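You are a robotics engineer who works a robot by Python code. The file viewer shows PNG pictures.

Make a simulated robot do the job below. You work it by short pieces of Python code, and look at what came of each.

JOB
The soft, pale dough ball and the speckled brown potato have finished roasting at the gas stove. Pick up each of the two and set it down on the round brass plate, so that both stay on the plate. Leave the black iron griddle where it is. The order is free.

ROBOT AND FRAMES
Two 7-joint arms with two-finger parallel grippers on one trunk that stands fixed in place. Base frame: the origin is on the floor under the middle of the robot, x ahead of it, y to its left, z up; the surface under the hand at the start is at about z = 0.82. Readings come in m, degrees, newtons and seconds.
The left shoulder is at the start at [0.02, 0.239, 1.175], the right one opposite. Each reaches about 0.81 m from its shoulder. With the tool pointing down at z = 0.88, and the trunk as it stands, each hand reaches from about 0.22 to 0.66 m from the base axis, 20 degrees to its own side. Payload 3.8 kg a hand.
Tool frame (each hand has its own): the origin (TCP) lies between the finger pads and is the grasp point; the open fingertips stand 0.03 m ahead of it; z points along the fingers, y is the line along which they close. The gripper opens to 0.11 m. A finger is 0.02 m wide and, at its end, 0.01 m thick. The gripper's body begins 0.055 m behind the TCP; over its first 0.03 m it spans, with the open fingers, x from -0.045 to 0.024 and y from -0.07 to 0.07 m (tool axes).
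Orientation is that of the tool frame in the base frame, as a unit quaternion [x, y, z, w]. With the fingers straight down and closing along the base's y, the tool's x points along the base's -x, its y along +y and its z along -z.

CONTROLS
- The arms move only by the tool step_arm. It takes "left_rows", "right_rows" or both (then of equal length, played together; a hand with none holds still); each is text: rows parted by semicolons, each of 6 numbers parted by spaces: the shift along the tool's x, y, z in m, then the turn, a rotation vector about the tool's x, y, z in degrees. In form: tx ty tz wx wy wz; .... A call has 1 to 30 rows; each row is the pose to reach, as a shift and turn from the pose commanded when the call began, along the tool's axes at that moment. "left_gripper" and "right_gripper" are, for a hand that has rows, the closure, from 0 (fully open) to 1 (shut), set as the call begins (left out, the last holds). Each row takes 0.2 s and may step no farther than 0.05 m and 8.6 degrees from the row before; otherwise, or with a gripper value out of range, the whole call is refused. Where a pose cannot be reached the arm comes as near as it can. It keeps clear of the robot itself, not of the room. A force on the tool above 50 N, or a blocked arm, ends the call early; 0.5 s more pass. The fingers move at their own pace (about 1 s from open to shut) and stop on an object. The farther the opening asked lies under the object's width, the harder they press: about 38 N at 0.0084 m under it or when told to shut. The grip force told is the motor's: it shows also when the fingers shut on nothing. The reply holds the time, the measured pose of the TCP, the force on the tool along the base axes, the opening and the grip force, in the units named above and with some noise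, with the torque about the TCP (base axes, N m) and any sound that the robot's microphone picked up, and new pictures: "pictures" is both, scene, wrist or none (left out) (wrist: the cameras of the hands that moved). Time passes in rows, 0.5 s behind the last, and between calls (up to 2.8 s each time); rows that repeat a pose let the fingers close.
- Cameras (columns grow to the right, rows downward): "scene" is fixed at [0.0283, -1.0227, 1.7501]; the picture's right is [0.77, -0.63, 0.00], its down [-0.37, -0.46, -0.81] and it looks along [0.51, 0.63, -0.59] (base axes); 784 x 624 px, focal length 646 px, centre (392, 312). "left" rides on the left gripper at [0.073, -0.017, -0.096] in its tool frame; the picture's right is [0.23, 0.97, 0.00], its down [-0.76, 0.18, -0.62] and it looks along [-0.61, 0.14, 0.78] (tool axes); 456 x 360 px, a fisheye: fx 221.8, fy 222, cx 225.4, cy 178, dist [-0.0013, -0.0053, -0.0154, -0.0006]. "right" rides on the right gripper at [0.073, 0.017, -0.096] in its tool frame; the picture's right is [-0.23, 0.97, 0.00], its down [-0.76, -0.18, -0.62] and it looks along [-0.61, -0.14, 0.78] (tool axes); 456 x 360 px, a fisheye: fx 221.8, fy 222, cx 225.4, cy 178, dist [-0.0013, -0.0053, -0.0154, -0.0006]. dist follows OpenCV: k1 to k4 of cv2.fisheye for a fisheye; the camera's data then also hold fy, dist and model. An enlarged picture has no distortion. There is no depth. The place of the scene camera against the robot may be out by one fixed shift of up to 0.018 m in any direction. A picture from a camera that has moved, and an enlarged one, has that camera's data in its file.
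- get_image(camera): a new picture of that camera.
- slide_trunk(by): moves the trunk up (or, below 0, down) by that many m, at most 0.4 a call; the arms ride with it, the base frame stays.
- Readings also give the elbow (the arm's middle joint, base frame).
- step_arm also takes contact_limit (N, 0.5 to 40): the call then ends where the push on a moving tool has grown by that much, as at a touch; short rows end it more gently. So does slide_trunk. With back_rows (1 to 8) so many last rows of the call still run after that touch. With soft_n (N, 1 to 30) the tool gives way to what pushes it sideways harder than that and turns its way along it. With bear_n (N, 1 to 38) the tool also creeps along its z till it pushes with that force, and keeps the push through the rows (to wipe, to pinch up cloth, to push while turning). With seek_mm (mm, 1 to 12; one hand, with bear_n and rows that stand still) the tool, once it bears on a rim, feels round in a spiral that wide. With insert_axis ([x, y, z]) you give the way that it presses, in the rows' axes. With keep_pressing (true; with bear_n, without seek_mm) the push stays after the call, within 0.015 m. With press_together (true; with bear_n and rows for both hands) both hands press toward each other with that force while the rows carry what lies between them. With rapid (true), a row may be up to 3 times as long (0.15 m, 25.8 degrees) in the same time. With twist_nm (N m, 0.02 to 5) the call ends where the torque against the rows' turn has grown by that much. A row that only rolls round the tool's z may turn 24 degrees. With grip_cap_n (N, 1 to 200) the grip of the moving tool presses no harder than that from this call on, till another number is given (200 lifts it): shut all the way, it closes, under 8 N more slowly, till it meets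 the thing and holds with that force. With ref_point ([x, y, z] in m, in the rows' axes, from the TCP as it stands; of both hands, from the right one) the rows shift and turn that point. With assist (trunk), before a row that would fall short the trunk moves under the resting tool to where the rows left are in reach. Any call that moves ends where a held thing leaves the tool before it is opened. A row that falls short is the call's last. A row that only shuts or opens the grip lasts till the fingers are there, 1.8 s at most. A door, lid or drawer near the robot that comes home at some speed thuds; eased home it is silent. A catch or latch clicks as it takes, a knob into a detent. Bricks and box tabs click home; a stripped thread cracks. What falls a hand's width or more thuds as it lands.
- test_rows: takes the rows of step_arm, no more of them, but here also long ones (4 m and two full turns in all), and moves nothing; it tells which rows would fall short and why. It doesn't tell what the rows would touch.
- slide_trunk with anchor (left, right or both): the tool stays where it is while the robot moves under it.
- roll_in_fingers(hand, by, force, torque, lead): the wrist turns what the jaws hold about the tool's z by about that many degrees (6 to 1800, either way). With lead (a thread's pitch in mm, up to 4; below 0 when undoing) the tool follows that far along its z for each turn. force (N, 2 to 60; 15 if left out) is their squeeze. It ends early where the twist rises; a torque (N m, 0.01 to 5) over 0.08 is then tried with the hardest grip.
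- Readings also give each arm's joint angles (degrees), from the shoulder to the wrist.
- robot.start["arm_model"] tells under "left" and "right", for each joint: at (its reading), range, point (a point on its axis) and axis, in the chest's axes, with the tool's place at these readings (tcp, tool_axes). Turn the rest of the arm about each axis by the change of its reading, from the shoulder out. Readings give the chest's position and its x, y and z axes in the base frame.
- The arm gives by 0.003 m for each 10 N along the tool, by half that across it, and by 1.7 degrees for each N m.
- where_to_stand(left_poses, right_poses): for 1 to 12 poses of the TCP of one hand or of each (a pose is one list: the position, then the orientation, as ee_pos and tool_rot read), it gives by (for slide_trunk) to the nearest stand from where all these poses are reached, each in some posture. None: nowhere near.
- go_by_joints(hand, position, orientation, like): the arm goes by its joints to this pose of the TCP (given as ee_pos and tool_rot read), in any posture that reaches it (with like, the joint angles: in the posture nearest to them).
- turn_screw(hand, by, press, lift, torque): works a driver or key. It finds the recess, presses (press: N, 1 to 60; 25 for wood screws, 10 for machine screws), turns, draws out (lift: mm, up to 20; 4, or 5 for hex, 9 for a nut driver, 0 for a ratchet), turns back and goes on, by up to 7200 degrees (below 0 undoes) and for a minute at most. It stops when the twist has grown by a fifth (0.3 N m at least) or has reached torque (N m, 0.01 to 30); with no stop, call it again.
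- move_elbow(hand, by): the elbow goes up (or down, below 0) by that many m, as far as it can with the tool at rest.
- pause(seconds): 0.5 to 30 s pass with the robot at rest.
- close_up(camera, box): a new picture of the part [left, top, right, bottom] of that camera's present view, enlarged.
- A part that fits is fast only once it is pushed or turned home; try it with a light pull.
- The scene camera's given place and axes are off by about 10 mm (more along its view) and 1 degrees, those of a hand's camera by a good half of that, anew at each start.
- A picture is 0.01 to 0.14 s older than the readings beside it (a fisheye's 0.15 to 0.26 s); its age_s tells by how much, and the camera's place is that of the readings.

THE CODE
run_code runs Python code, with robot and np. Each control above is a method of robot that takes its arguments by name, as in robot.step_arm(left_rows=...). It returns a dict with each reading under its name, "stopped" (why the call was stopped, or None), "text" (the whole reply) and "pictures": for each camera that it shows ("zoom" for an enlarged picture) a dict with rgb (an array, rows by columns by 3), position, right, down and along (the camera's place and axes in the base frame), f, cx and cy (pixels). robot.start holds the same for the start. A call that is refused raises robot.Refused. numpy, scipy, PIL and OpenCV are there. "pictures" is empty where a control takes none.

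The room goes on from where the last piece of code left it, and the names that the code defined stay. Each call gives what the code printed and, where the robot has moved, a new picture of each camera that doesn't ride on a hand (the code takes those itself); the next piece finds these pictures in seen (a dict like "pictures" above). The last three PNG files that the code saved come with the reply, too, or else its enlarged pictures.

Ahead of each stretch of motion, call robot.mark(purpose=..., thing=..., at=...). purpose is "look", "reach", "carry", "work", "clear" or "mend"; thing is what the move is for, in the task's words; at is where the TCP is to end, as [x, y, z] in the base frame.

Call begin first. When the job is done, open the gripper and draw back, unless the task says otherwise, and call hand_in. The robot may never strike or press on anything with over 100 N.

Request:
begin()

```text
The code runs in /workdir/runs/start0.
time_s: 0.0
left_ee_pos: [0.4599, 0.1588, 1.1741]
left_tool_rot: [-0.001, 1.0, 0.0, 0.001]
left_contact_force: [0.6, 0.2, -0.1]
left_wrist_torque: [-0.01, 0.01, 0.01]
left_finger_gap: 0.11
left_grip_force: 0.1
left_joint angles: [99.5, 30.6, -69.7, 88.5, -81.6, 115.2, -118.7]
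left_elbow: [0.3061, 0.3811, 1.2327]
right_ee_pos: [0.5266, -0.2479, 1.1074]
right_tool_rot: [-0.001, 1.0, 0.0, 0.0]
right_contact_force: [0.1, -0.4, -0.4]
right_wrist_torque: [0.02, 0.0, -0.01]
right_finger_gap: 0.1101
right_grip_force: 0.0
right_joint angles: [87.1, 34.7, -61.9, 77.1, 81.1, -115.2, 39.7]
right_elbow: [0.3045, -0.4028, 1.1771]
trunk travel left (down, up): [-0.272, 0.298]
chest position: [0.0001, 0.0006, 1.1753]
chest axes: [[1.0, 0.0004, 0.0], [-0.0004, 1.0, 0.0], [0.0, 0.0, 1.0]]
at 0 s; pictures: scene
```

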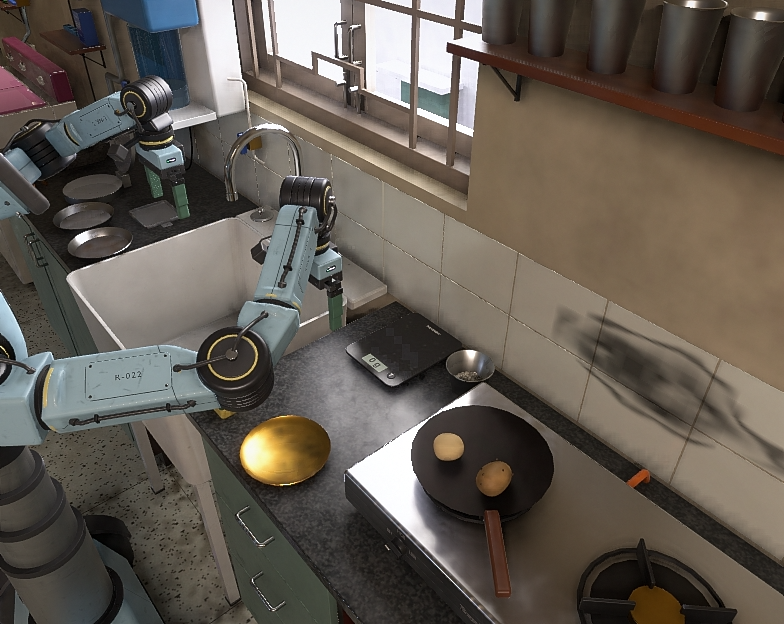

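```python
from PIL import Image
print(robot.start.keys())
p=robot.start['pictures']['scene']
print({k:v for k,v in p.items() if k!='rgb'})
z=robot.close_up(camera='scene',box=[390,385,570,535])
Image.fromarray(z['pictures']['zoom']['rgb']).save('z1.png')
print({k:v for k,v in z['pictures']['zoom'].items() if k!='rgb'}, z['pictures']['zoom']['rgb'].shape)
z1=z['pictures']['zoom']
z=robot.close_up(camera='scene',box=[200,380,380,530])
z2=z['pictures']['zoom']
Image.fromarray(z2['rgb']).save('z2.png')
r=robot.get_image(camera='right')
r0=r['pictures']['right']
print({k:v for k,v in r0.items() if k!='rgb'})
Image.fromarray(r0['rgb']).resize((912,720)).save('r0.png')
print(robot.start['arm_model'])
```

```text
dict_keys(['stopped', 'text', 'time_s', 'left_ee_pos', 'left_tool_rot', 'left_contact_force', 'left_wrist_torque', 'left_finger_gap', 'left_grip_force', 'left_joint angles', 'left_elbow', 'right_ee_pos', 'right_tool_rot', 'right_contact_force', 'right_wrist_torque', 'right_finger_gap', 'right_grip_force', 'right_joint angles', 'right_elbow', 'trunk travel left (down, up)', 'chest position', 'chest axes', 'pictures', 'arm_model'])
{'position': array([ 0.0283, -1.0227,  1.7501]), 'right': array([ 0.7748, -0.6322,  0.    ]), 'down': array([-0.3727, -0.4567, -0.8078]), 'along': array([ 0.5107,  0.6259, -0.5895]), 'f': 645.9, 'cx': 392.0, 'cy': 312.0, 'age_s': 0.086}
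{'position': array([ 0.0283, -1.0227,  1.7501]), 'right': array([ 0.7748, -0.6322,  0.    ]), 'down': array([-0.3727, -0.4567, -0.8078]), 'along': array([ 0.5107,  0.6259, -0.5895]), 'f': 2687.0, 'cx': 25.9, 'cy': -303.7, 'age_s': 0.086} (624, 784, 3)
{'position': array([ 0.4548, -0.2335,  1.203 ]), 'right': array([ 0.2252,  0.9743, -0.0011]), 'down': array([ 0.7629, -0.1756,  0.6222]), 'along': array([ 0.6061, -0.141 , -0.7828]), 'f': 221.8, 'cx': 225.4, 'cy': 178.0, 'fy': 222.0, 'dist': array([-0.0013, -0.0053, -0.0154, -0.0006]), 'model': 'fisheye', 'age_s': 0.19}
{'left': {'at': [99.51, 30.58, -69.66, 88.52, -81.65, 115.16, -118.67], 'range': [[-66.0, 170.0], [-23.0, 147.0], [-147.0, 147.0], [2.0, 144.0], [-164.0, 164.0], [-115.0, 115.0], [-172.0, 172.0]], 'point': [[0.02, 0.1698, 0.0], [0.02, 0.2388, 0.0], [0.1021, 0.288, 0.0138], [0.306, 0.3789, 0.0583], [0.3722, 0.319, 0.1027], [0.4602, 0.1584, 0.1887], [0.4602, 0.1583, 0.1337]], 'axis': [[0.0, -1.0, 0.0], [-0.1652, 0.0, 0.9863], [-0.8491, -0.5087, -0.1422], [0.3293, -0.2993, -0.8955], [-0.4348, 0.7938, -0.4252], [0.8771, 0.4803, -0.0002], [0.0002, 0.0001, 1.0]], 'slides': [False, False, False, False, False, False, False], 'tcp': [0.4601, 0.1583, -0.0013], 'tool_axes': [[-1.0, -0.0007, 0.0002], [-0.0007, 1.0, -0.0001], [-0.0002, -0.0001, -1.0]]}, 'right': {'at': [87.14, 34.69, -61.88, 77.06, 81.08, -115.16, 39.73], 'range': [[-66.0, 170.0], [-23.0, 147.0], [-147.0, 147.0], [2.0, 144.0], [-164.0, 164.0], [-115.0, 115.0], [-172.0, 172.0]], 'point': [[0.02, -0.1698, 0.0], [0.02, -0.2388, 0.0], [0.0994, -0.2939, -0.004], [0.3003, -0.4009, -0.0001], [0.3867, -0.3669, 0.0363], [0.5275, -0.2497, 0.1223], [0.5275, -0.2497, 0.0673]], 'axis': [[0.0, -1.0, 0.0], [-0.0499, 0.0, -0.9988], [0.8212, -0.5692, -0.0411], [-0.2239,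 -0.3875, 0.8943], [0.6955, 0.5793, 0.4251], [0.6398, -0.7686, 0.0006], [0.0003, -0.0005, -1.0]], 'slides': [False, False, False, False, False, False, False], 'tcp': [0.5275, -0.2498, -0.0677], 'tool_axes': [[-1.0, -0.0008, -0.0003], [-0.0008, 1.0, -0.0005], [0.0003, -0.0005, -1.0]]}}
at 0 s; pictures: z1.png, z2.png, r0.png
```

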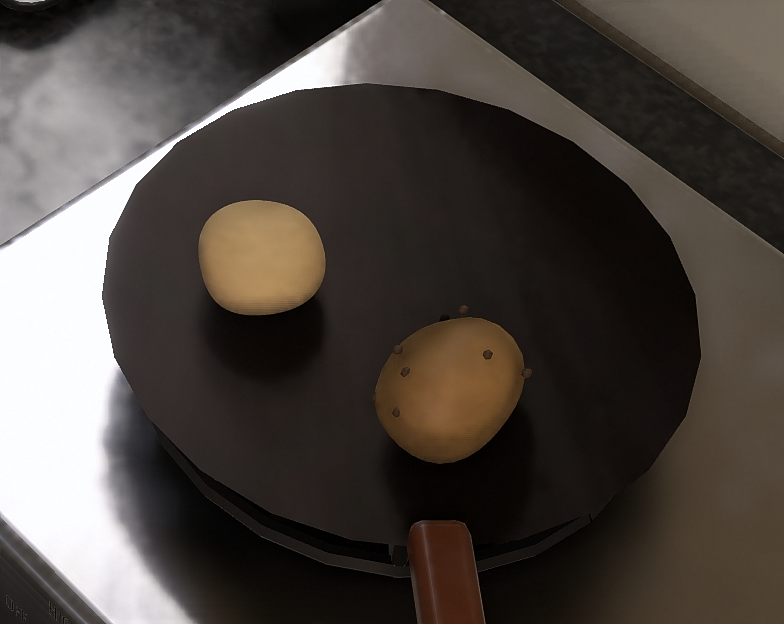

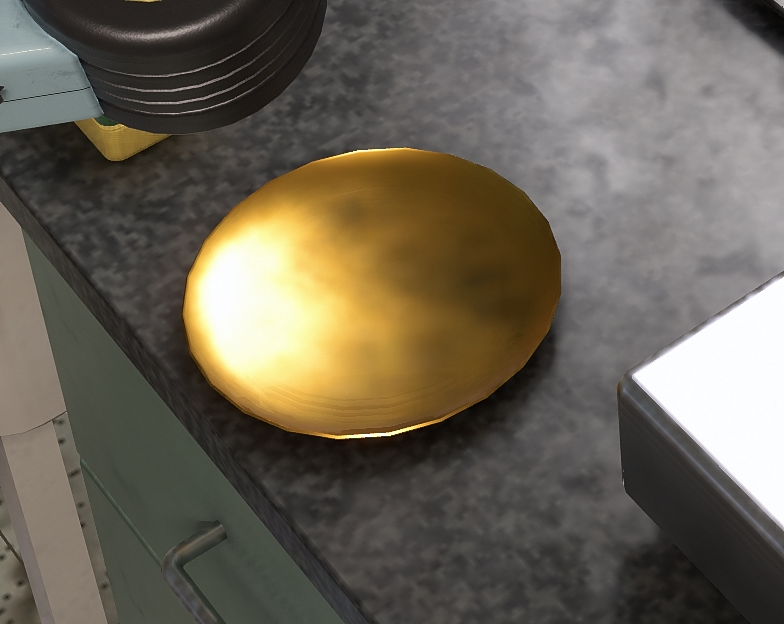

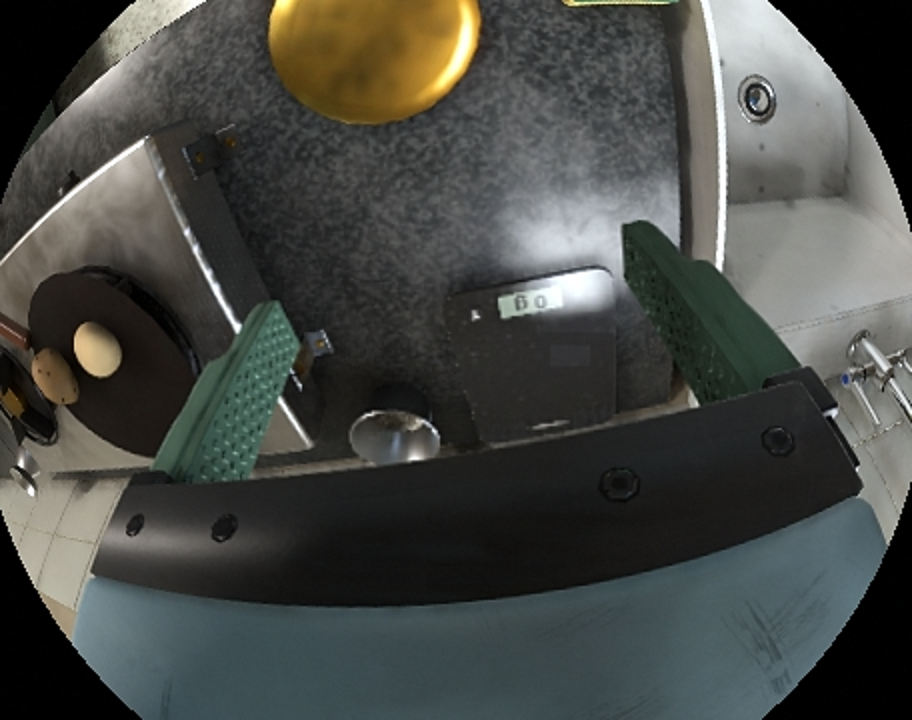

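```python
import cv2
from scipy.spatial.transform import Rotation as Rot
def ray(c,u,v):
    if c.get('model')=='fisheye':
        K=np.array([[c['f'],0,c['cx']],[0,c['fy'],c['cy']],[0,0,1.]])
        x,y=cv2.fisheye.undistortPoints(np.array([[[u,v]]],float),K,np.array(c['dist'],float))[0,0]
    else:
        x=(u-c['cx'])/c['f']; y=(v-c['cy'])/c['f']
    d=x*np.array(c['right'])+y*np.array(c['down'])+np.array(c['along'])
    return np.array(c['position']),d/np.linalg.norm(d)
def proj(c,P):
    d=np.array(P,float)-c['position']
    q=np.array([d@c['right'],d@c['down'],d@c['along']])
    if c.get('model')=='fisheye':
        r=np.hypot(q[0],q[1]); th=np.arctan2(r,q[2]); k=c['dist']
        td=th*(1+k[0]*th**2+k[1]*th**4+k[2]*th**6+k[3]*th**8)
        return np.array([c['cx']+c['f']*td*q[0]/r,c['cy']+c['fy']*td*q[1]/r])
    return np.array([c['cx']+c['f']*q[0]/q[2],c['cy']+c['f']*q[1]/q[2]])
def atz(c,u,v,z):
    o,d=ray(c,u,v); return o+d*(z-o[2])/d[2]
def tri(*rs):
    A=np.zeros((3,3));b=np.zeros(3)
    for o,d in rs:
        M=np.eye(3)-np.outer(d,d);A+=M;b+=M@o
    P=np.linalg.solve(A,b)
    return P,[np.linalg.norm(np.cross(P-o,d)) for o,d in rs]
np.set_printoptions(precision=4,suppress=True)
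print('dough',tri(ray(z1,262,257),ray(r0,98/2,349/2)))
print('potato',tri(ray(z1,450,390),ray(r0,55/2,376/2)))
z=robot.close_up(camera='right',box=[0,120,120,240])
zr=z['pictures']['zoom'];Image.fromarray(zr['rgb']).save('zr.png')
print({k:v for k,v in zr.items() if k!='rgb'},zr['rgb'].shape)
z=robot.close_up(camera='right',box=[110,0,270,100])
zr2=z['pictures']['zoom'];Image.fromarray(zr2['rgb']).save('zr2.png')
print({k:v for k,v in zr2.items() if k!='rgb'},zr2['rgb'].shape)
for uv in [(184,310),(561,270),(390,148),(360,438)]:
    print(atz(z2,*uv,0.84))
for uv in [(103,295),(701,350),(370,84),(430,545)]:
    print(atz(z1,*uv,0.94))
```

```text
dough (array([ 0.5442, -0.541 ,  0.9845]), [np.float64(0.00834214533474091), np.float64(0.00834214533474082)])
potato (array([ 0.5525, -0.6303,  0.9867]), [np.float64(0.008882676271816728), np.float64(0.008882676271816473)])
{'position': array([ 0.4548, -0.2335,  1.203 ]), 'right': array([ 0.2252,  0.9743, -0.0011]), 'down': array([ 0.7629, -0.1756,  0.6222]), 'along': array([ 0.6061, -0.141 , -0.7828]), 'f': 337.2, 'cx': 629.5, 'cy': 221.4, 'age_s': 0.19} (456, 456, 3)
{'position': array([ 0.4548, -0.2335,  1.203 ]), 'right': array([ 0.2252,  0.9743, -0.0011]), 'down': array([ 0.7629, -0.1756,  0.6222]), 'along': array([ 0.6061, -0.141 , -0.7828]), 'f': 425.8, 'cx': 341.7, 'cy': 569.9, 'age_s': 0.19} (456, 456, 3)
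[ 0.3201 -0.2239  0.84  ]
[ 0.4623 -0.3098  0.84  ]
[ 0.4435 -0.1962  0.84  ]
[ 0.3434 -0.3333  0.84  ]
[ 0.5019 -0.49    0.94  ]
[ 0.6618 -0.6558  0.94  ]
[ 0.6664 -0.4731  0.94  ]
[ 0.517  -0.6519  0.94  ]
at 0 s; pictures: zr.png, zr2.png
```

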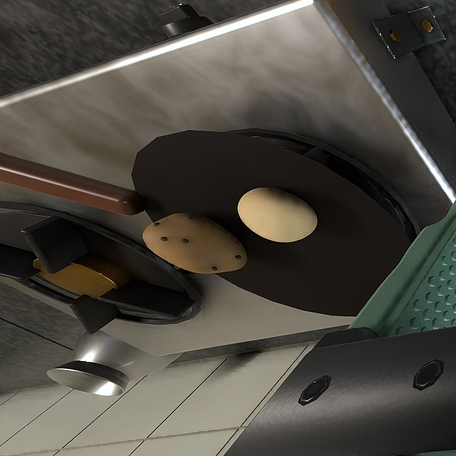

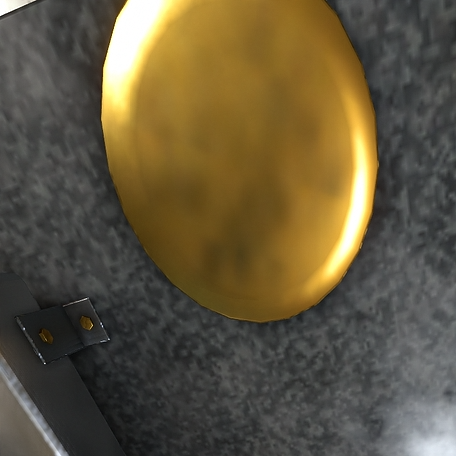

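```python
from PIL import ImageDraw
sc=robot.start['pictures']['scene']
def show(c,pts,name,scale=1):
    im=Image.fromarray(c['rgb'])
    if scale!=1: im=im.resize((im.width*scale,im.height*scale),Image.LANCZOS)
    d=ImageDraw.Draw(im)
    for P in pts:
        u,v=(proj(c,P)+0.5)*scale-0.5
        d.ellipse([u-2,v-2,u+2,v+2],outline=(255,0,0))
    im.save(name)
def tips(pos,q,gap):
    R=Rot.from_quat(q);out=[]
    for s in(-1,1):
        for x in(-.01,.01):
            for y in(0,.01):
                out.append(np.array(pos)+R.apply([x,s*(gap/2+y),.03]))
    return out
S=robot.start
za=robot.close_up(camera='scene',box=[280,240,400,340])['pictures']['zoom']
show(za,tips(S['right_ee_pos'],S['right_tool_rot'],.11),'a.png')
zb=robot.close_up(camera='scene',box=[110,130,230,230])['pictures']['zoom']
show(zb,tips(S['left_ee_pos'],S['left_tool_rot'],.11),'b.png')
show(r0,tips(S['right_ee_pos'],S['right_tool_rot'],.11),'c.png',2)
def ori(az,tilt):
    # fingers lean outward toward azimuth az by tilt; closing line level
    return Rot.from_euler('z',az,degrees=True)*Rot.from_euler('y',180-tilt,degrees=True)
for name,P in [('dough',[.55,-.545,.975]),('potato',[.56,-.635,.975])]:
    for az in(-10,-20,-35):
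        for t in(0,10,15,20,25,30,35):
            q=ori(az,t).as_quat()
            w=robot.where_to_stand(right_poses=[list(P)+list(q),[P[0],P[1],P[2]+.06]+list(q)])
            print(name,az,t,w['text'][:150].replace('\n',' | '))
```

```text
dough -10 0 by: None
dough -10 10 by: 0.0
dough -10 15 by: 0.0
dough -10 20 by: 0.0
dough -10 25 by: 0.0
dough -10 30 by: 0.0
dough -10 35 by: 0.0
dough -20 0 by: None
dough -20 10 by: 0.0
dough -20 15 by: 0.0
dough -20 20 by: 0.0
dough -20 25 by: 0.0
dough -20 30 by: 0.0
dough -20 35 by: 0.0
dough -35 0 by: None
dough -35 10 by: 0.0
dough -35 15 by: 0.0
dough -35 20 by: 0.0
dough -35 25 by: 0.0
dough -35 30 by: 0.0
dough -35 35 by: 0.0
potato -10 0 by: None
potato -10 10 by: None
potato -10 15 by: None
potato -10 20 by: None
potato -10 25 by: None
potato -10 30 by: 0.0
potato -10 35 by: 0.0
potato -20 0 by: None
potato -20 10 by: None
potato -20 15 by: None
potato -20 20 by: None
potato -20 25 by: None
potato -20 30 by: 0.0
potato -20 35 by: 0.0
potato -35 0 by: None
potato -35 10 by: None
potato -35 15 by: None
potato -35 20 by: None
potato -35 25 by: 0.0
potato -35 30 by: 0.0
potato -35 35 by: 0.0
at 0 s; pictures: scene, a.png, b.png, c.png
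```

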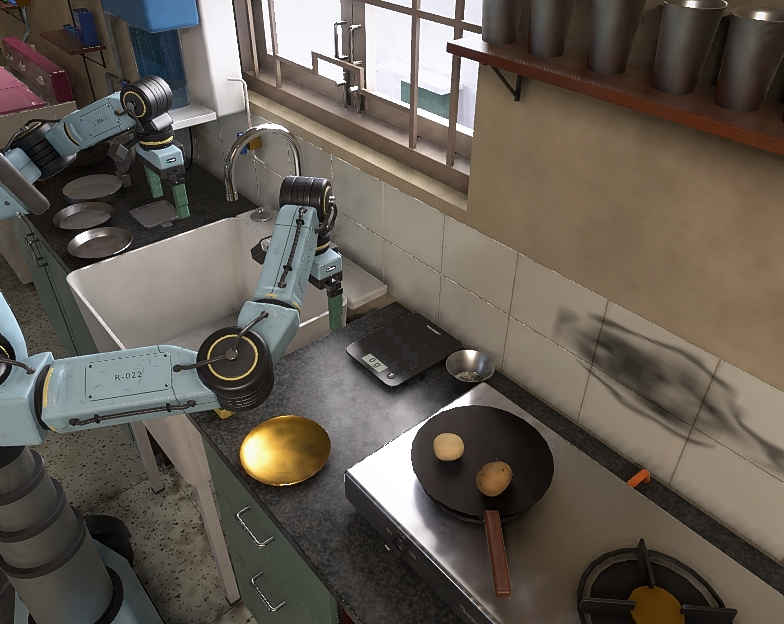

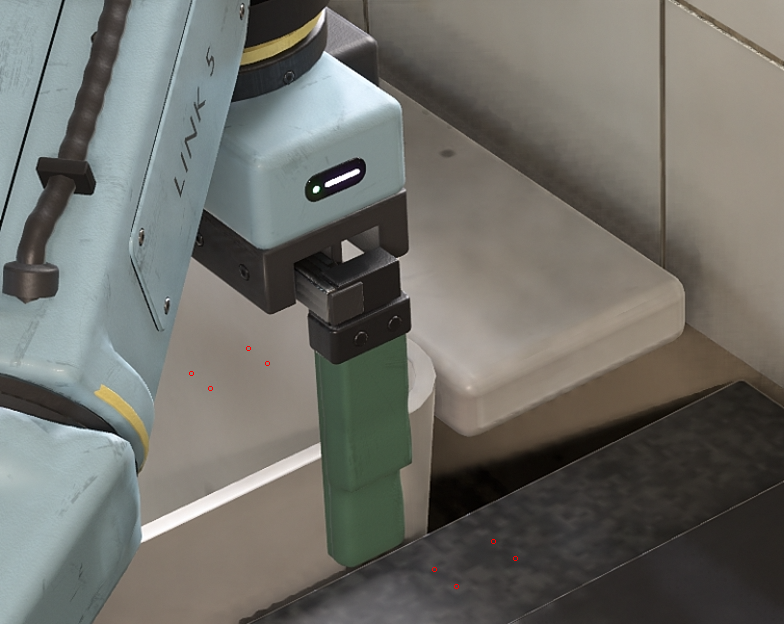

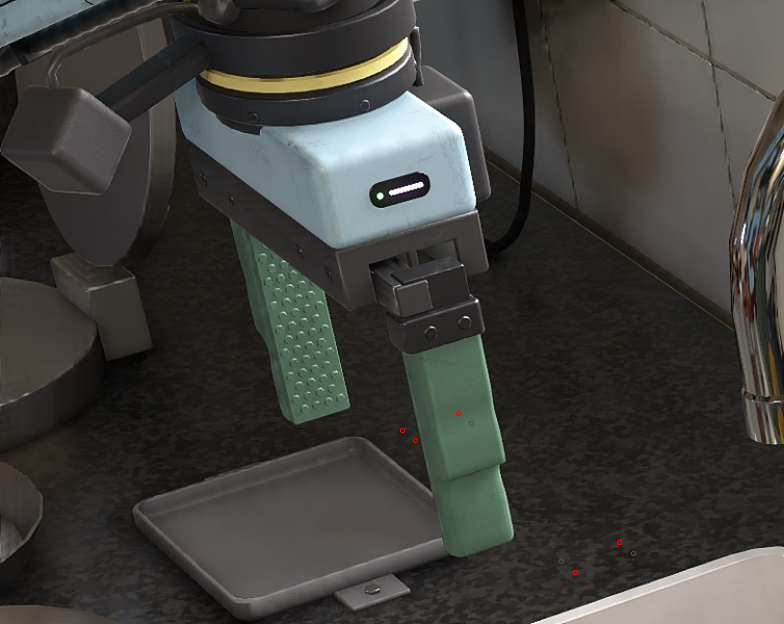

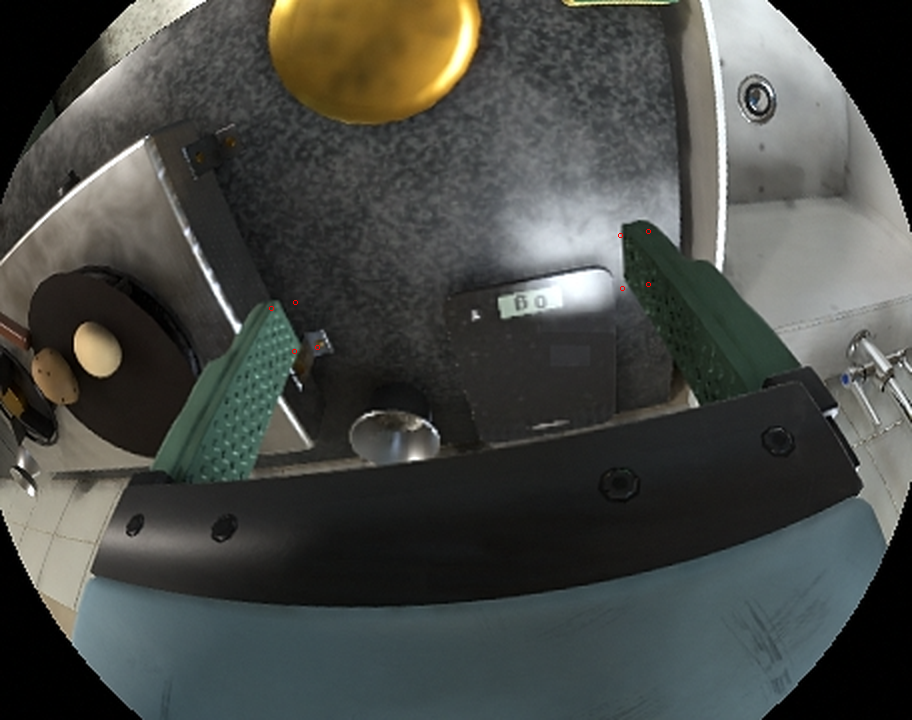

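```python
from scipy.optimize import least_squares
def adj(c,p):
    # p: shift in camera axes (3), rotation in camera axes (3, deg)
    M=np.array([c['right'],c['down'],c['along']]).T
    M2=M@Rot.from_rotvec(p[3:],degrees=True).as_matrix()
    d=dict(c);d['position']=c['position']+M@p[:3];d['right'],d['down'],d['along']=M2.T
    return d
tr=tips(S['right_ee_pos'],S['right_tool_rot'],.11);tl=tips(S['left_ee_pos'],S['left_tool_rot'],.11)
for P in tr: print(proj(za,P),proj(r0,P)*2)
for P in tl: print(proj(zb,P))
zc=robot.close_up(camera='scene',box=[330,290,510,430])['pictures']['zoom'];Image.fromarray(zc['rgb']).save('a.png')
zd=robot.close_up(camera='right',box=[160,100,340,250])['pictures']['zoom'];Image.fromarray(zd['rgb']).resize((912,2*zd['rgb'].shape[0]),Image.LANCZOS).save('b.png')
ze=robot.close_up(camera='right',box=[90,120,210,240])['pictures']['zoom'];Image.fromarray(ze['rgb']).resize((912,2*ze['rgb'].shape[0]),Image.LANCZOS).save('c.png')
print(zd['rgb'].shape,ze['rgb'].shape)
```

```text
[493.7894 541.0032] [317.2106 346.517 ]
[515.7356 558.223 ] [293.9936 351.4457]
[434.8427 569.3259] [295.292  301.5737]
[456.6572 586.8698] [271.2701 307.8625]
[267.7808 363.6681] [621.6259 288.4448]
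[248.5383 348.5697] [648.311 283.942]
[210.3254 388.7618] [619.9066 235.2644]
[191.2212 373.3976] [648.3755 231.1054]
[619.708  542.2971]
[633.9938 553.7423]
[561.6513 561.2256]
[575.7665 572.8559]
[471.2507 423.3581]
[458.4971 413.1403]
[415.0314 440.4179]
[402.4412 430.0442]
(456, 456, 3) (456, 456, 3)
at 0 s; pictures: a.png, b.png, c.png
```

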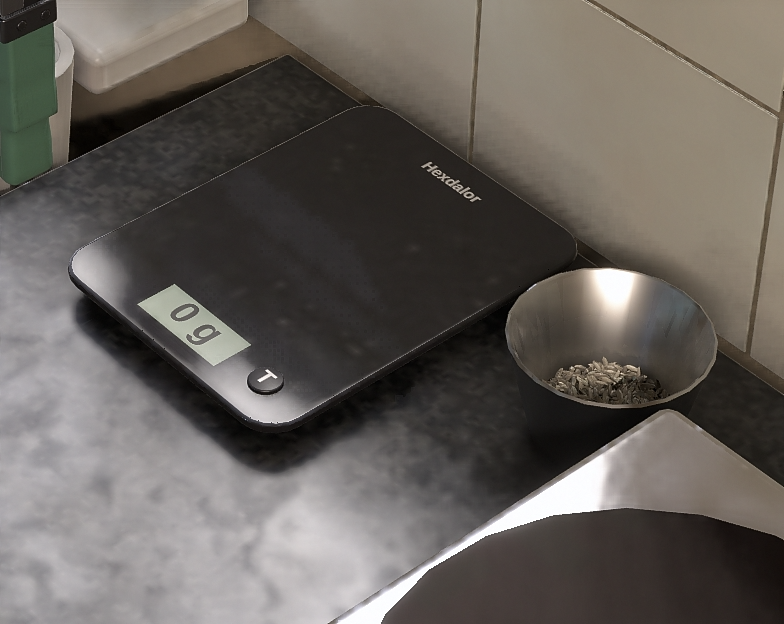

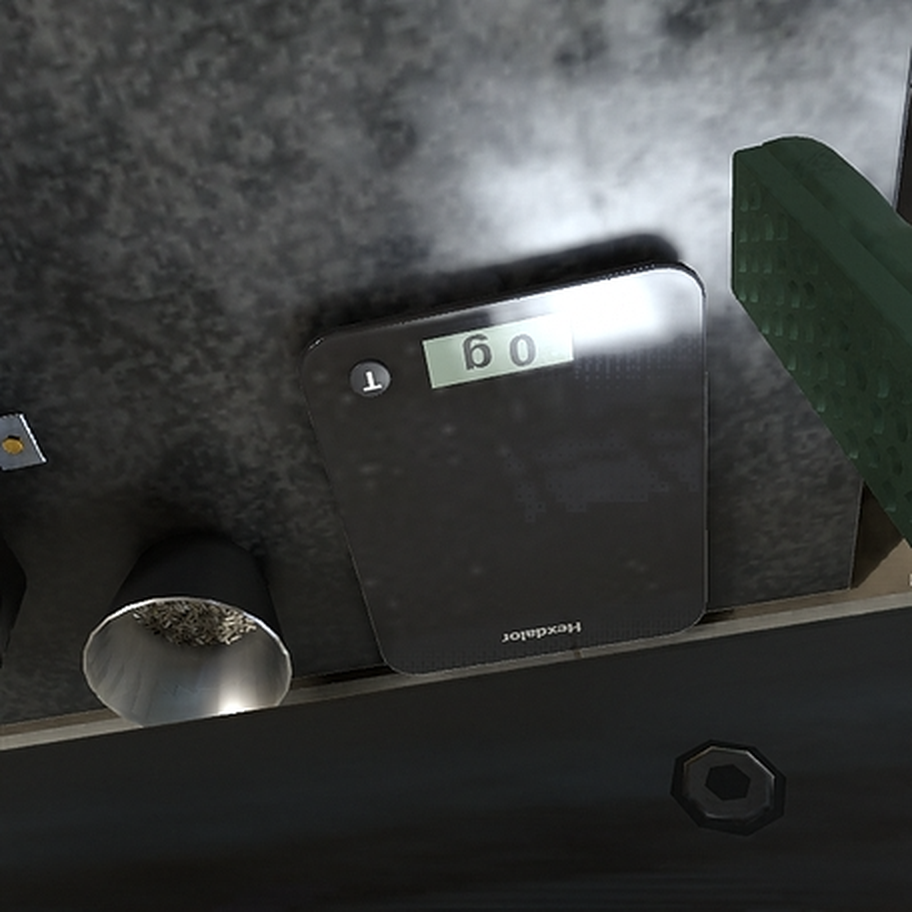

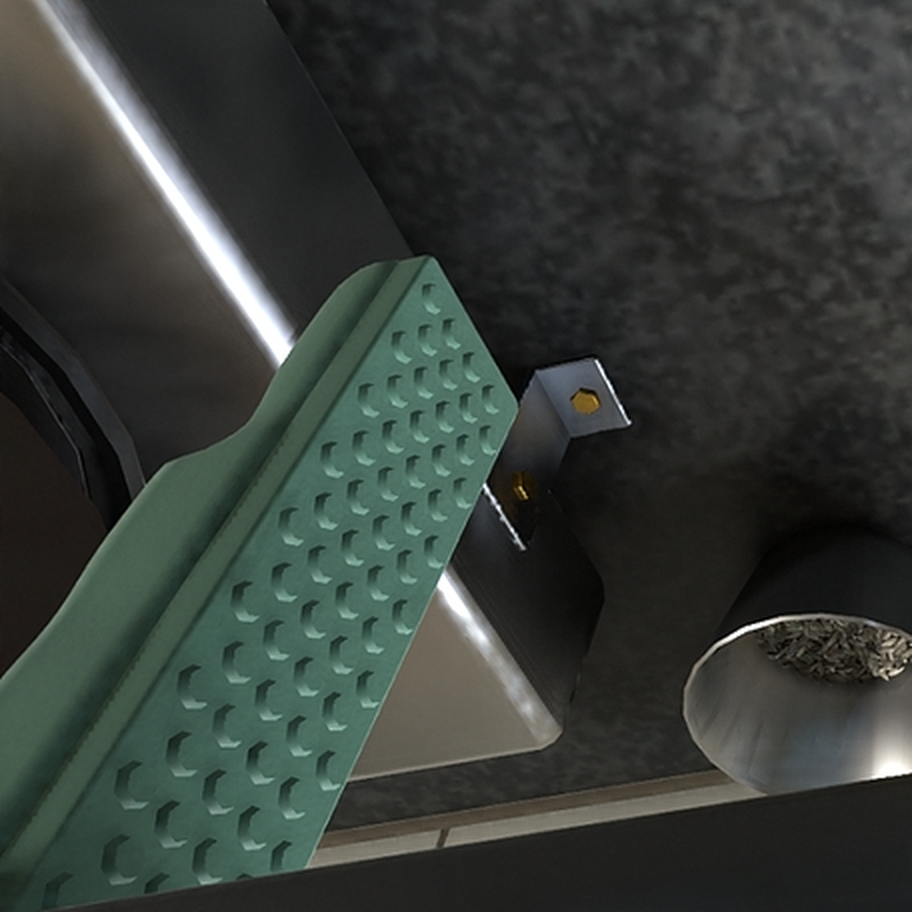

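```python
def H(u,v): return ((u+.5)/2-.5,(v+.5)/2-.5)
# known: (camtype,pic,uv,P)
known=[('s',za,(404,541),tr[1]),('s',za,(345,568),tr[3]),('s',za,(328,553),tr[2]),
('s',zb,(515,539),tl[1]),('s',zb,(458,558),tl[3]),('s',zb,(350,407),tl[4]),('s',zb,(294,424),tl[6]),
('h',ze,H(431,255),tr[2]),('h',ze,H(519,405),tr[0]),('h',zd,H(734,152),tr[6]),('h',zd,H(733,293),tr[4])]
pairs={'T':[('s',zc,(266,377)),('h',zd,H(371,379))],
'd1':[('s',zc,(138,304)),('h',zd,H(571,313))],
'd2':[('s',zc,(175,284)),('h',zd,H(574,361))],
'd3':[('s',zc,(251,345)),('h',zd,H(432,389))],
'd4':[('s',zc,(213,366)),('h',zd,H(423,340))],
'hex':[('s',zc,(451,182)),('h',zd,H(542,633))],
'corner':[('s',zc,(288,54)),('h',zd,H(851,588))],
'stove':[('s',zc,(667,409)),('h',ze,H(556,743))],
'dough':[('s',z1,(262,257)),('h',zr,(277.5,214.5))],
'potato':[('s',z1,(450,390)),('h',zr,(195,243))],
}
def solve():
    names=list(pairs)
    x0=np.r_[np.zeros(12),np.concatenate([tri(*[ray(c,*uv) for _,c,uv in pairs[n]])[0] for n in names])]
    def res(x):
        cp={'s':x[:6],'h':x[6:12]}
        r=list(x[:3]/np.array([.012,.012,.018]))+list(x[3:6]/.8)+list(x[6:9]/np.array([.004,.004,.006]))+list(x[9:12]/.5)
        for t,c,uv,P in known:
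            r+=list((proj(adj(c,cp[t]),P)-uv)/c['f']/(.001 if t=='s' else .006))
        for i,n in enumerate(names):
            for t,c,uv in pairs[n]:
                s=(.0006 if t=='s' else .002)*(3 if n in('dough','potato','stove') else 1)
                r+=list((proj(adj(c,cp[t]),x[12+3*i:15+3*i])-uv)/c['f']/s)
        return np.array(r)
    s=least_squares(res,x0,x_scale='jac')
    print('cost',s.cost,'scene',s.x[:6],'hand',s.x[6:12])
    out={n:s.x[12+3*i:15+3*i] for i,n in enumerate(names)}
    for n in out: print(n,out[n])
    return s.x[:6],s.x[6:12],out
ps,ph,PT=solve()
# plate rim
rim_s=[(184,310),(190,270),(225,215),(290,168),(360,150),(440,153),(520,187),(555,240),(560,290),(525,360),(450,415),(380,435),(300,432),(235,405),(198,360)]
rim_h=[(102,110),(105,60),(113,180),(135,240),(175,290),(225,318),(270,321),(320,302),(355,260),(378,180),(372,100),(345,30)]
def fitcirc(sets,x0):
    def res(x):
        r=[]
        for c,pts in sets:
            for uv in pts:
                P=atz(c,*uv,x[2]);r.append(np.hypot(*(P[:2]-x[:2]))-x[3])
        return r
    s=least_squares(res,x0);return s.x,np.std(s.fun)
print('plate',fitcirc([(adj(z2,ps),rim_s),(adj(zr2,ph),rim_h)],[.4,-.27,.84,.08]))
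g_s=[(103,295),(109,238),(136,185),(179,140),(237,107),(301,89),(370,84),(440,90),(512,109),(576,141),(630,185),(671,238),(695,295),(701,357),(688,418),(654,472),(260,503),(198,464),(149,415),(115,357)]
g_h=[(131,178),(136,156),(158,137),(191,130),(232,133),(258,297),(307,315),(406,228),(376,195)]
print('griddle',fitcirc([(adj(z1,ps),g_s),(adj(zr,ph),g_h)],[.58,-.58,.95,.11]))
```

```text
cost 5.580607876083688 scene [ 0.008   0.0006  0.0005 -0.2367  1.1517  0.3312] hand [0.0025 0.0004 0.0097 0.0674 0.0871 0.5057]
T [ 0.6911 -0.2613  0.8428]
d1 [ 0.6802 -0.1763  0.8397]
d2 [ 0.7031 -0.177   0.8406]
d3 [ 0.7026 -0.2371  0.841 ]
d4 [ 0.6785 -0.2368  0.8406]
hex [ 0.8658 -0.2058  0.8416]
corner [ 0.8948 -0.0408  0.8203]
stove [ 0.7632 -0.4482  0.9126]
dough [ 0.5599 -0.5569  0.9698]
potato [ 0.5664 -0.6478  0.9732]
plate (array([ 0.4174, -0.2825,  0.8337,  0.0839]), np.float64(0.0009186896413084523))
griddle (array([ 0.5987, -0.595 ,  0.9544,  0.1148]), np.float64(0.002039886083561676))
at 0 s; pictures: none, as the robot has not moved
```

```python
from scipy.spatial.transform import Slerp
cur={'p':np.array(S['right_ee_pos']),'R':Rot.from_quat(S['right_tool_rot'])}
def rows_of(poses,base=None):
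    b=base or cur;Ri=b['R'].inv()
    return '; '.join(' '.join('%.5f'%v for v in np.r_[Ri.apply(p-b['p']),(Ri*R).as_rotvec(degrees=True)]) for p,R in poses)
def bez(ctrl,t):
    c=[np.array(x,float) for x in ctrl]
    while len(c)>1: c=[a*(1-t)+b*t for a,b in zip(c,c[1:])]
    return c[0]
def path(ctrl,R1,n,base=None,r0=0,r1=1):
    b=base or cur
    ctrl=[b['p']]+list(ctrl)
    T=np.linspace(0,1,400);P=np.array([bez(ctrl,t) for t in T])
    L=np.r_[0,np.cumsum(np.linalg.norm(np.diff(P,axis=0),axis=1))]
    sl=Slerp([0,1],Rot.concatenate([b['R'],R1]));out=[]
    for i in range(1,n+1):
        s=.5-.5*np.cos(np.pi*i/n)
        out.append((np.array([np.interp(s*L[-1],L,P[:,k]) for k in range(3)]),sl(np.clip((s-r0)/(r1-r0),0,1))))
    return out
def rep(r):
    print('\n'.join(l for l in r['text'].split('\n') if not l.startswith('left_')));print('stopped:',r['stopped'])
def go(poses,**k):
    r=robot.step_arm(right_rows=rows_of(poses),**k)
    if r['stopped'] or np.linalg.norm(np.array(r['right_ee_pos'])-poses[-1][0])>.003:
        cur['p']=np.array(r['right_ee_pos']);cur['R']=Rot.from_quat(r['right_tool_rot']);print('resynced')
    else: cur['p'],cur['R']=poses[-1]
    rep(r);return r
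Rd=ori(-25,20);zd_=Rd.apply([0,0,1])
Gd=PT['dough']-.016*zd_
pre=Gd-.08*zd_
P1=path([[.52,-.50,1.12],pre],Rd,10)
print(Gd,pre)
print(robot.test_rows(right_rows=rows_of(P1+[(Gd,Rd)]))['text'])
for az in(0,-10,-20,-35):
    for t in(25,30,35,40,45):
        R=ori(az,t);G=PT['potato']-.014*R.apply([0,0,1])
        print(az,t,robot.where_to_stand(right_poses=[list(G)+list(R.as_quat())])['text'])
```

```text
[ 0.5549 -0.5546  0.9848] [ 0.5301 -0.543   1.06  ]
every row is in reach
0 25 by: None
0 30 by: None
0 35 by: None
0 40 by: 0.0
0 45 by: 0.0
-10 25 by: None
-10 30 by: None
-10 35 by: 0.0
-10 40 by: 0.0
-10 45 by: 0.0
-20 25 by: None
-20 30 by: 0.0
-20 35 by: 0.0
-20 40 by: 0.0
-20 45 by: 0.0
-35 25 by: None
-35 30 by: 0.0
-35 35 by: 0.0
-35 40 by: 0.0
-35 45 by: 0.0
at 0 s; pictures: scene
```

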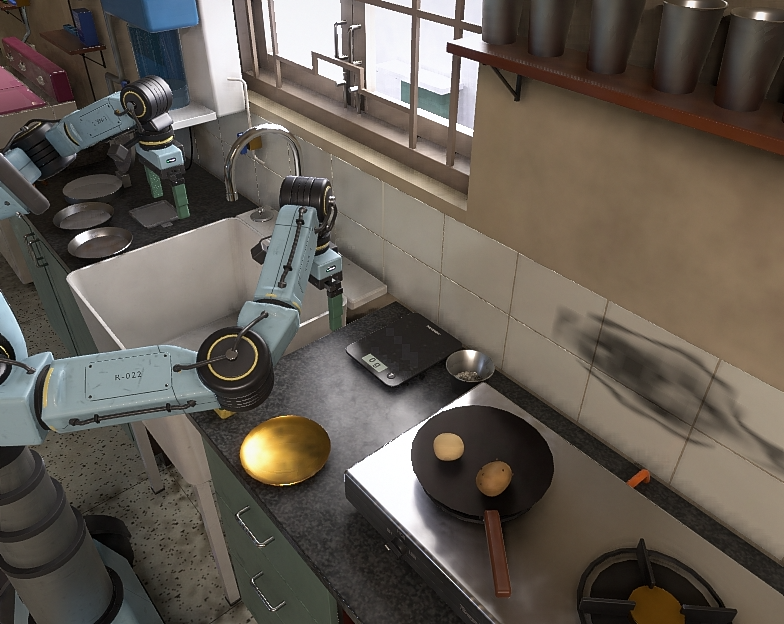

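```python
P1=path([[.52,-.50,1.12],pre],Rd,11)
robot.mark(purpose='reach',thing='dough ball',at=[float(v) for v in Gd])
r=go(P1,right_gripper=0.27)
r1=robot.get_image(camera='right')['pictures']['right']
show(adj(r1,ph),[PT['dough'],PT['potato']],'a.png',2)
zf=robot.close_up(camera='right',box=[70,30,290,220])['pictures']['zoom']
show(adj(zf,ph),[PT['dough'],PT['potato']],'b.png',2)
zg=robot.close_up(camera='scene',box=[370,350,550,510])['pictures']['zoom']
show(adj(zg,ps),tips(r['right_ee_pos'],r['right_tool_rot'],r['right_finger_gap']),'c.png')
rA=r
```

```text
resynced
time_s: 2.7
right_ee_pos: [0.5309, -0.5462, 1.0595]
right_tool_rot: [0.215, 0.961, -0.037, 0.169]
right_contact_force: [0.1, 0.2, -0.6]
right_wrist_torque: [-0.01, 0.05, 0.03]
right_finger_gap: 0.0802
right_grip_force: 0.1
right_joint angles: [88.4, 65.4, -75.2, 72.1, 75.0, -85.4, 30.7]
right_elbow: [0.1794, -0.5181, 1.1755]
right joints allow a turn about the tool's z of: [140.0, -200.0]
trunk travel left (down, up): [-0.272, 0.298]
chest position: [-0.0, 0.0, 1.1741]
chest axes: [[1.0, 0.0, 0.0], [0.0, 1.0, -0.0001], [0.0, 0.0001, 1.0]]
stopped: None
at 3 s; pictures: scene, a.png, b.png, c.png
```

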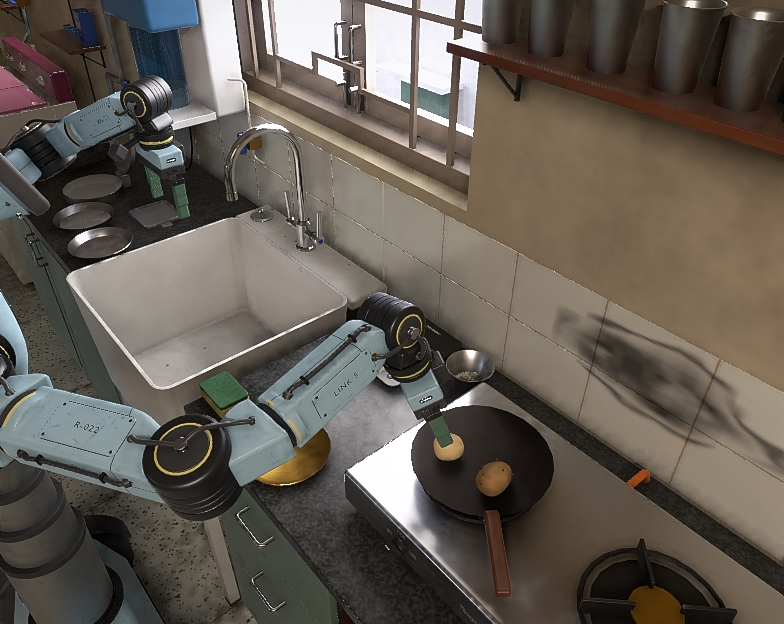

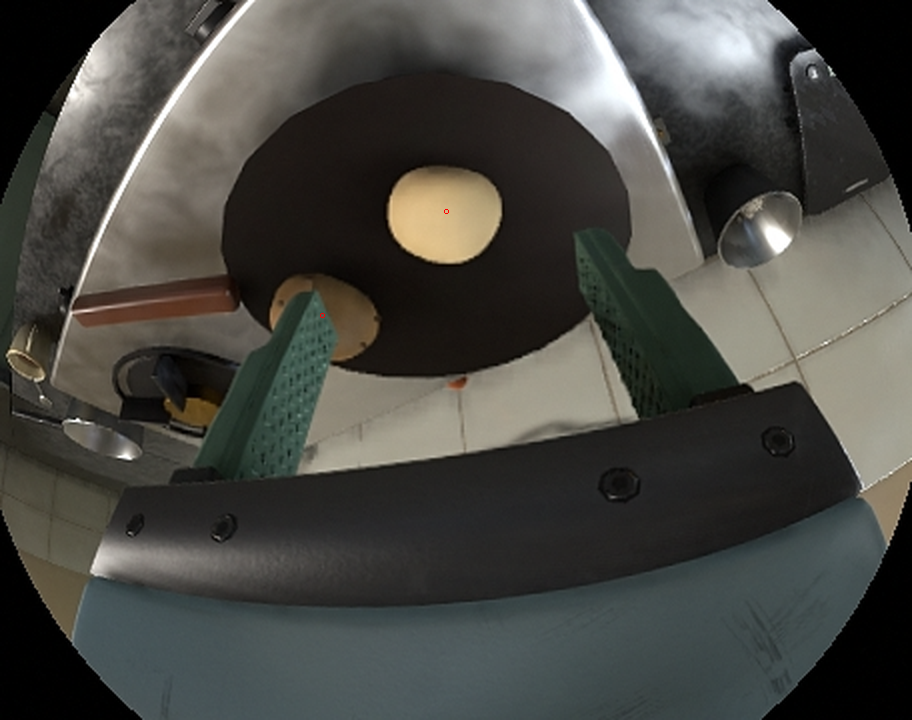

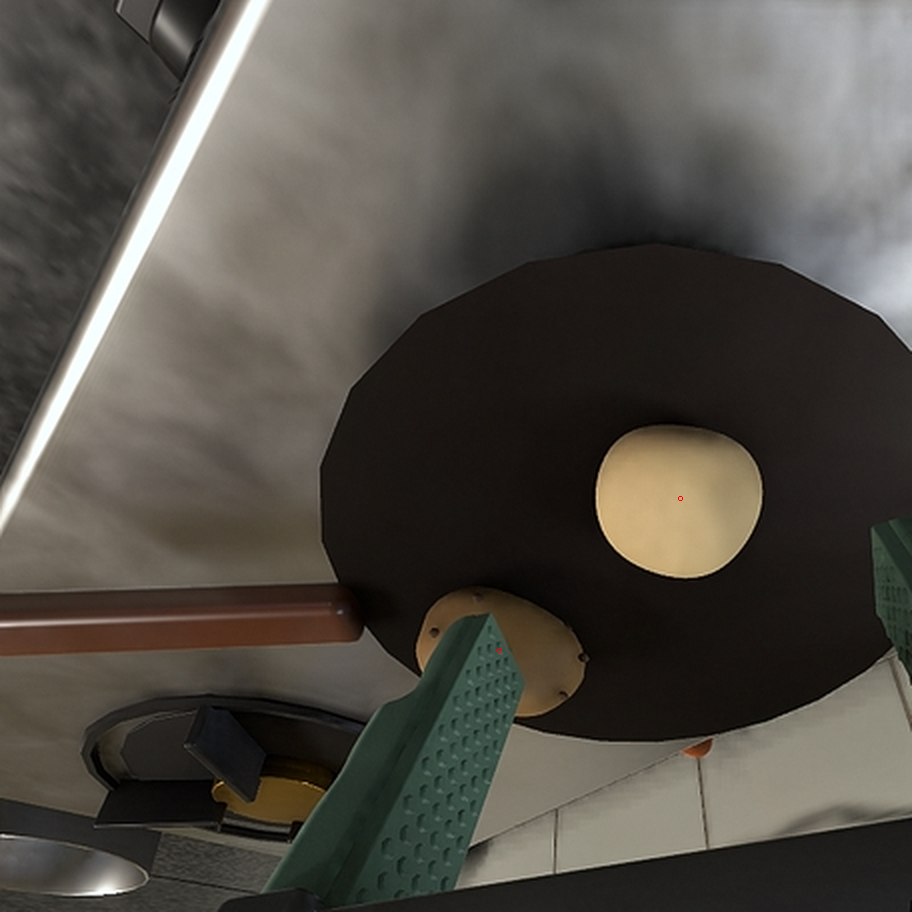

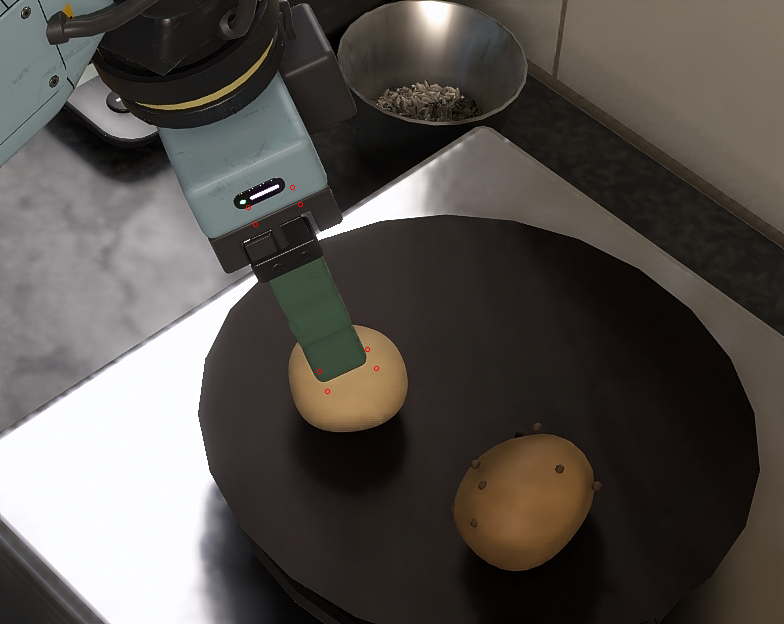

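```python
tA=tips(rA['right_ee_pos'],rA['right_tool_rot'],rA['right_finger_gap'])
known+=[('s',zg,(369,363),tA[1]),('s',zg,(320,384),tA[3])]
pairs['dough'].append(('h',zf,H(679,500)))
pairs['potato'].append(('h',zf,H(501,652)))
pairs['T'].append(('h',r1,H(813,73)))
ps,ph,PT=solve()
g_h2=[H(*p) for p in [(321,468),(351,387),(420,315),(530,262),(655,243),(780,264),(878,316),(322,541),(590,736),(650,742),(820,702)]]
print('griddle',fitcirc([(adj(z1,ps),g_s),(adj(zr,ph),g_h),(adj(zf,ph),g_h2)],[.58,-.58,.95,.11]))
print('plate',fitcirc([(adj(z2,ps),rim_s),(adj(zr2,ph),rim_h)],[.4,-.27,.84,.08]))
def contour(c,P,thr=18,k=9):
    im=c['rgb'].astype(int);m=((im[...,0]-im[...,2]>thr)&(im[...,0]>im[...,1])).astype(np.uint8)
    m=cv2.morphologyEx(m,cv2.MORPH_CLOSE,np.ones((3,3),np.uint8))
    m=cv2.morphologyEx(m,cv2.MORPH_OPEN,cv2.getStructuringElement(cv2.MORPH_ELLIPSE,(k,k)))
    cs,_=cv2.findContours(m,cv2.RETR_EXTERNAL,cv2.CHAIN_APPROX_NONE)
    uv=proj(c,P)
    cs=[x[:,0] for x in cs if len(x)>40];x=min(cs,key=lambda x:np.linalg.norm(x.mean(0)-uv))
    g=cv2.dilate((im[...,1]>im[...,0]+5).astype(np.uint8),np.ones((9,9),np.uint8))
    return np.array([p for p in x[::4] if not g[p[1],p[0]]])
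def fitell(name,views):
    data=[]
    for c in views:
        ct=contour(c,PT[name]);data.append((c['position'],np.array([ray(c,*p)[1] for p in ct])))
    def res(x):
        M=np.diag(1/x[3:6])@Rot.from_euler('z',x[6],degrees=True).as_matrix().T;r=[]
        for o,D in data:
            oo=M@(o-x[:3]);DD=D@M.T;DD/=np.linalg.norm(DD,axis=1)[:,None]
            r+=list((np.linalg.norm(np.cross(DD,oo),axis=1)-1)*x[3:6].mean())
        return np.array(r)
    s=least_squares(res,np.r_[PT[name],.03,.023,.021,10],x_scale=[.01]*6+[20],loss='soft_l1',f_scale=.001)
    print(name,s.x,np.std(s.fun),[len(d[1]) for d in data]);return s.x
V=[adj(z1,ps),adj(zr,ph),adj(zf,ph)]
ED=fitell('dough',V);EP=fitell('potato',V)
```

```text
cost 9.908495858328669 scene [ 0.002  -0.0054 -0.0135 -0.54    1.541   0.2593] hand [0.0018 0.0005 0.0095 0.0576 0.3398 0.3649]
T [ 0.6968 -0.2609  0.8354]
d1 [ 0.686  -0.1739  0.8312]
d2 [ 0.7096 -0.1744  0.8318]
d3 [ 0.7083 -0.236   0.8334]
d4 [ 0.6836 -0.2359  0.8332]
hex [ 0.8767 -0.2032  0.8321]
corner [ 0.9109 -0.0311  0.8055]
stove [ 0.7692 -0.4504  0.9079]
dough [ 0.562  -0.5592  0.9671]
potato [ 0.5693 -0.6514  0.9705]
griddle (array([ 0.6016, -0.5987,  0.9515,  0.1165]), np.float64(0.0020019853611462964))
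plate (array([ 0.4172, -0.2833,  0.8291,  0.0849]), np.float64(0.0008997231263750191))
dough [ 0.562  -0.5596  0.9681  0.0258  0.0249  0.0161 24.3808] 0.0010447306116462547 [90, 48, 59]
potato [ 0.569  -0.6511  0.972   0.0333  0.0241  0.0189 10.0914] 0.0013846814564371954 [105, 65, 38]
at 3 s; pictures: none, as the robot has not moved
```

```python
Cd=np.array([.5615,-.559,.9688])
Gd=Cd-.0203*zd_
print(Gd)
robot.mark(purpose='reach',thing='dough ball',at=[float(v) for v in Gd])
r=go(path([Gd],Rd,6))
r2=robot.get_image(camera='right')['pictures']['right']
show(adj(r2,ph),[Cd],'a.png',2)
if r['stopped'] is None and np.linalg.norm(r['right_contact_force'])<2.5:
    r=go([(cur['p'],cur['R'])],right_gripper=1.0,grip_cap_n=3)
    r3=robot.get_image(camera='right')['pictures']['right']
    show(adj(r3,ph),[Cd],'b.png',2)
zg2=robot.close_up(camera='scene',box=[390,385,530,505])['pictures']['zoom']
show(adj(zg2,ps),tips(r['right_ee_pos'],r['right_tool_rot'],r['right_finger_gap']),'c.png')
```

```text
[ 0.5552 -0.5561  0.9879]
time_s: 4.2
right_ee_pos: [0.5537, -0.5557, 0.9876]
right_tool_rot: [0.21, 0.962, -0.038, 0.171]
right_contact_force: [-0.2, 0.1, -0.5]
right_wrist_torque: [-0.01, -0.03, -0.02]
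right_finger_gap: 0.0802
right_grip_force: 0.1
right_joint angles: [80.6, 61.7, -75.8, 64.7, 74.1, -75.4, 27.9]
right_elbow: [0.1962, -0.5101, 1.1507]
right joints allow a turn about the tool's z of: [140.0, -200.0]
trunk travel left (down, up): [-0.272, 0.298]
chest position: [-0.0, -0.0002, 1.174]
chest axes: [[1.0, 0.0, 0.0], [0.0, 1.0, 0.0001], [0.0, -0.0001, 1.0]]
stopped: None
time_s: 7.7
right_ee_pos: [0.554, -0.5552, 0.988]
right_tool_rot: [0.211, 0.961, -0.04, 0.172]
right_contact_force: [0.2, 0.5, 0.1]
right_mean force: [-0.16, -0.02, 0.0]
right_wrist_torque: [0.0, 0.01, -0.01]
right_finger_gap: 0.0348
right_grip_force: 3.0
right_joint angles: [80.6, 61.7, -75.8, 64.7, 73.9, -75.5, 27.9]
right_elbow: [0.1962, -0.5101, 1.1507]
right joints allow a turn about the tool's z of: [140.0, -200.0]
trunk travel left (down, up): [-0.272, 0.298]
chest position: [-0.0, -0.0001, 1.1741]
chest axes: [[1.0, 0.0, 0.0], [0.0, 1.0, 0.0], [0.0, 0.0, 1.0]]
stopped: None
at 8 s; pictures: scene, a.png, b.png, c.png
```

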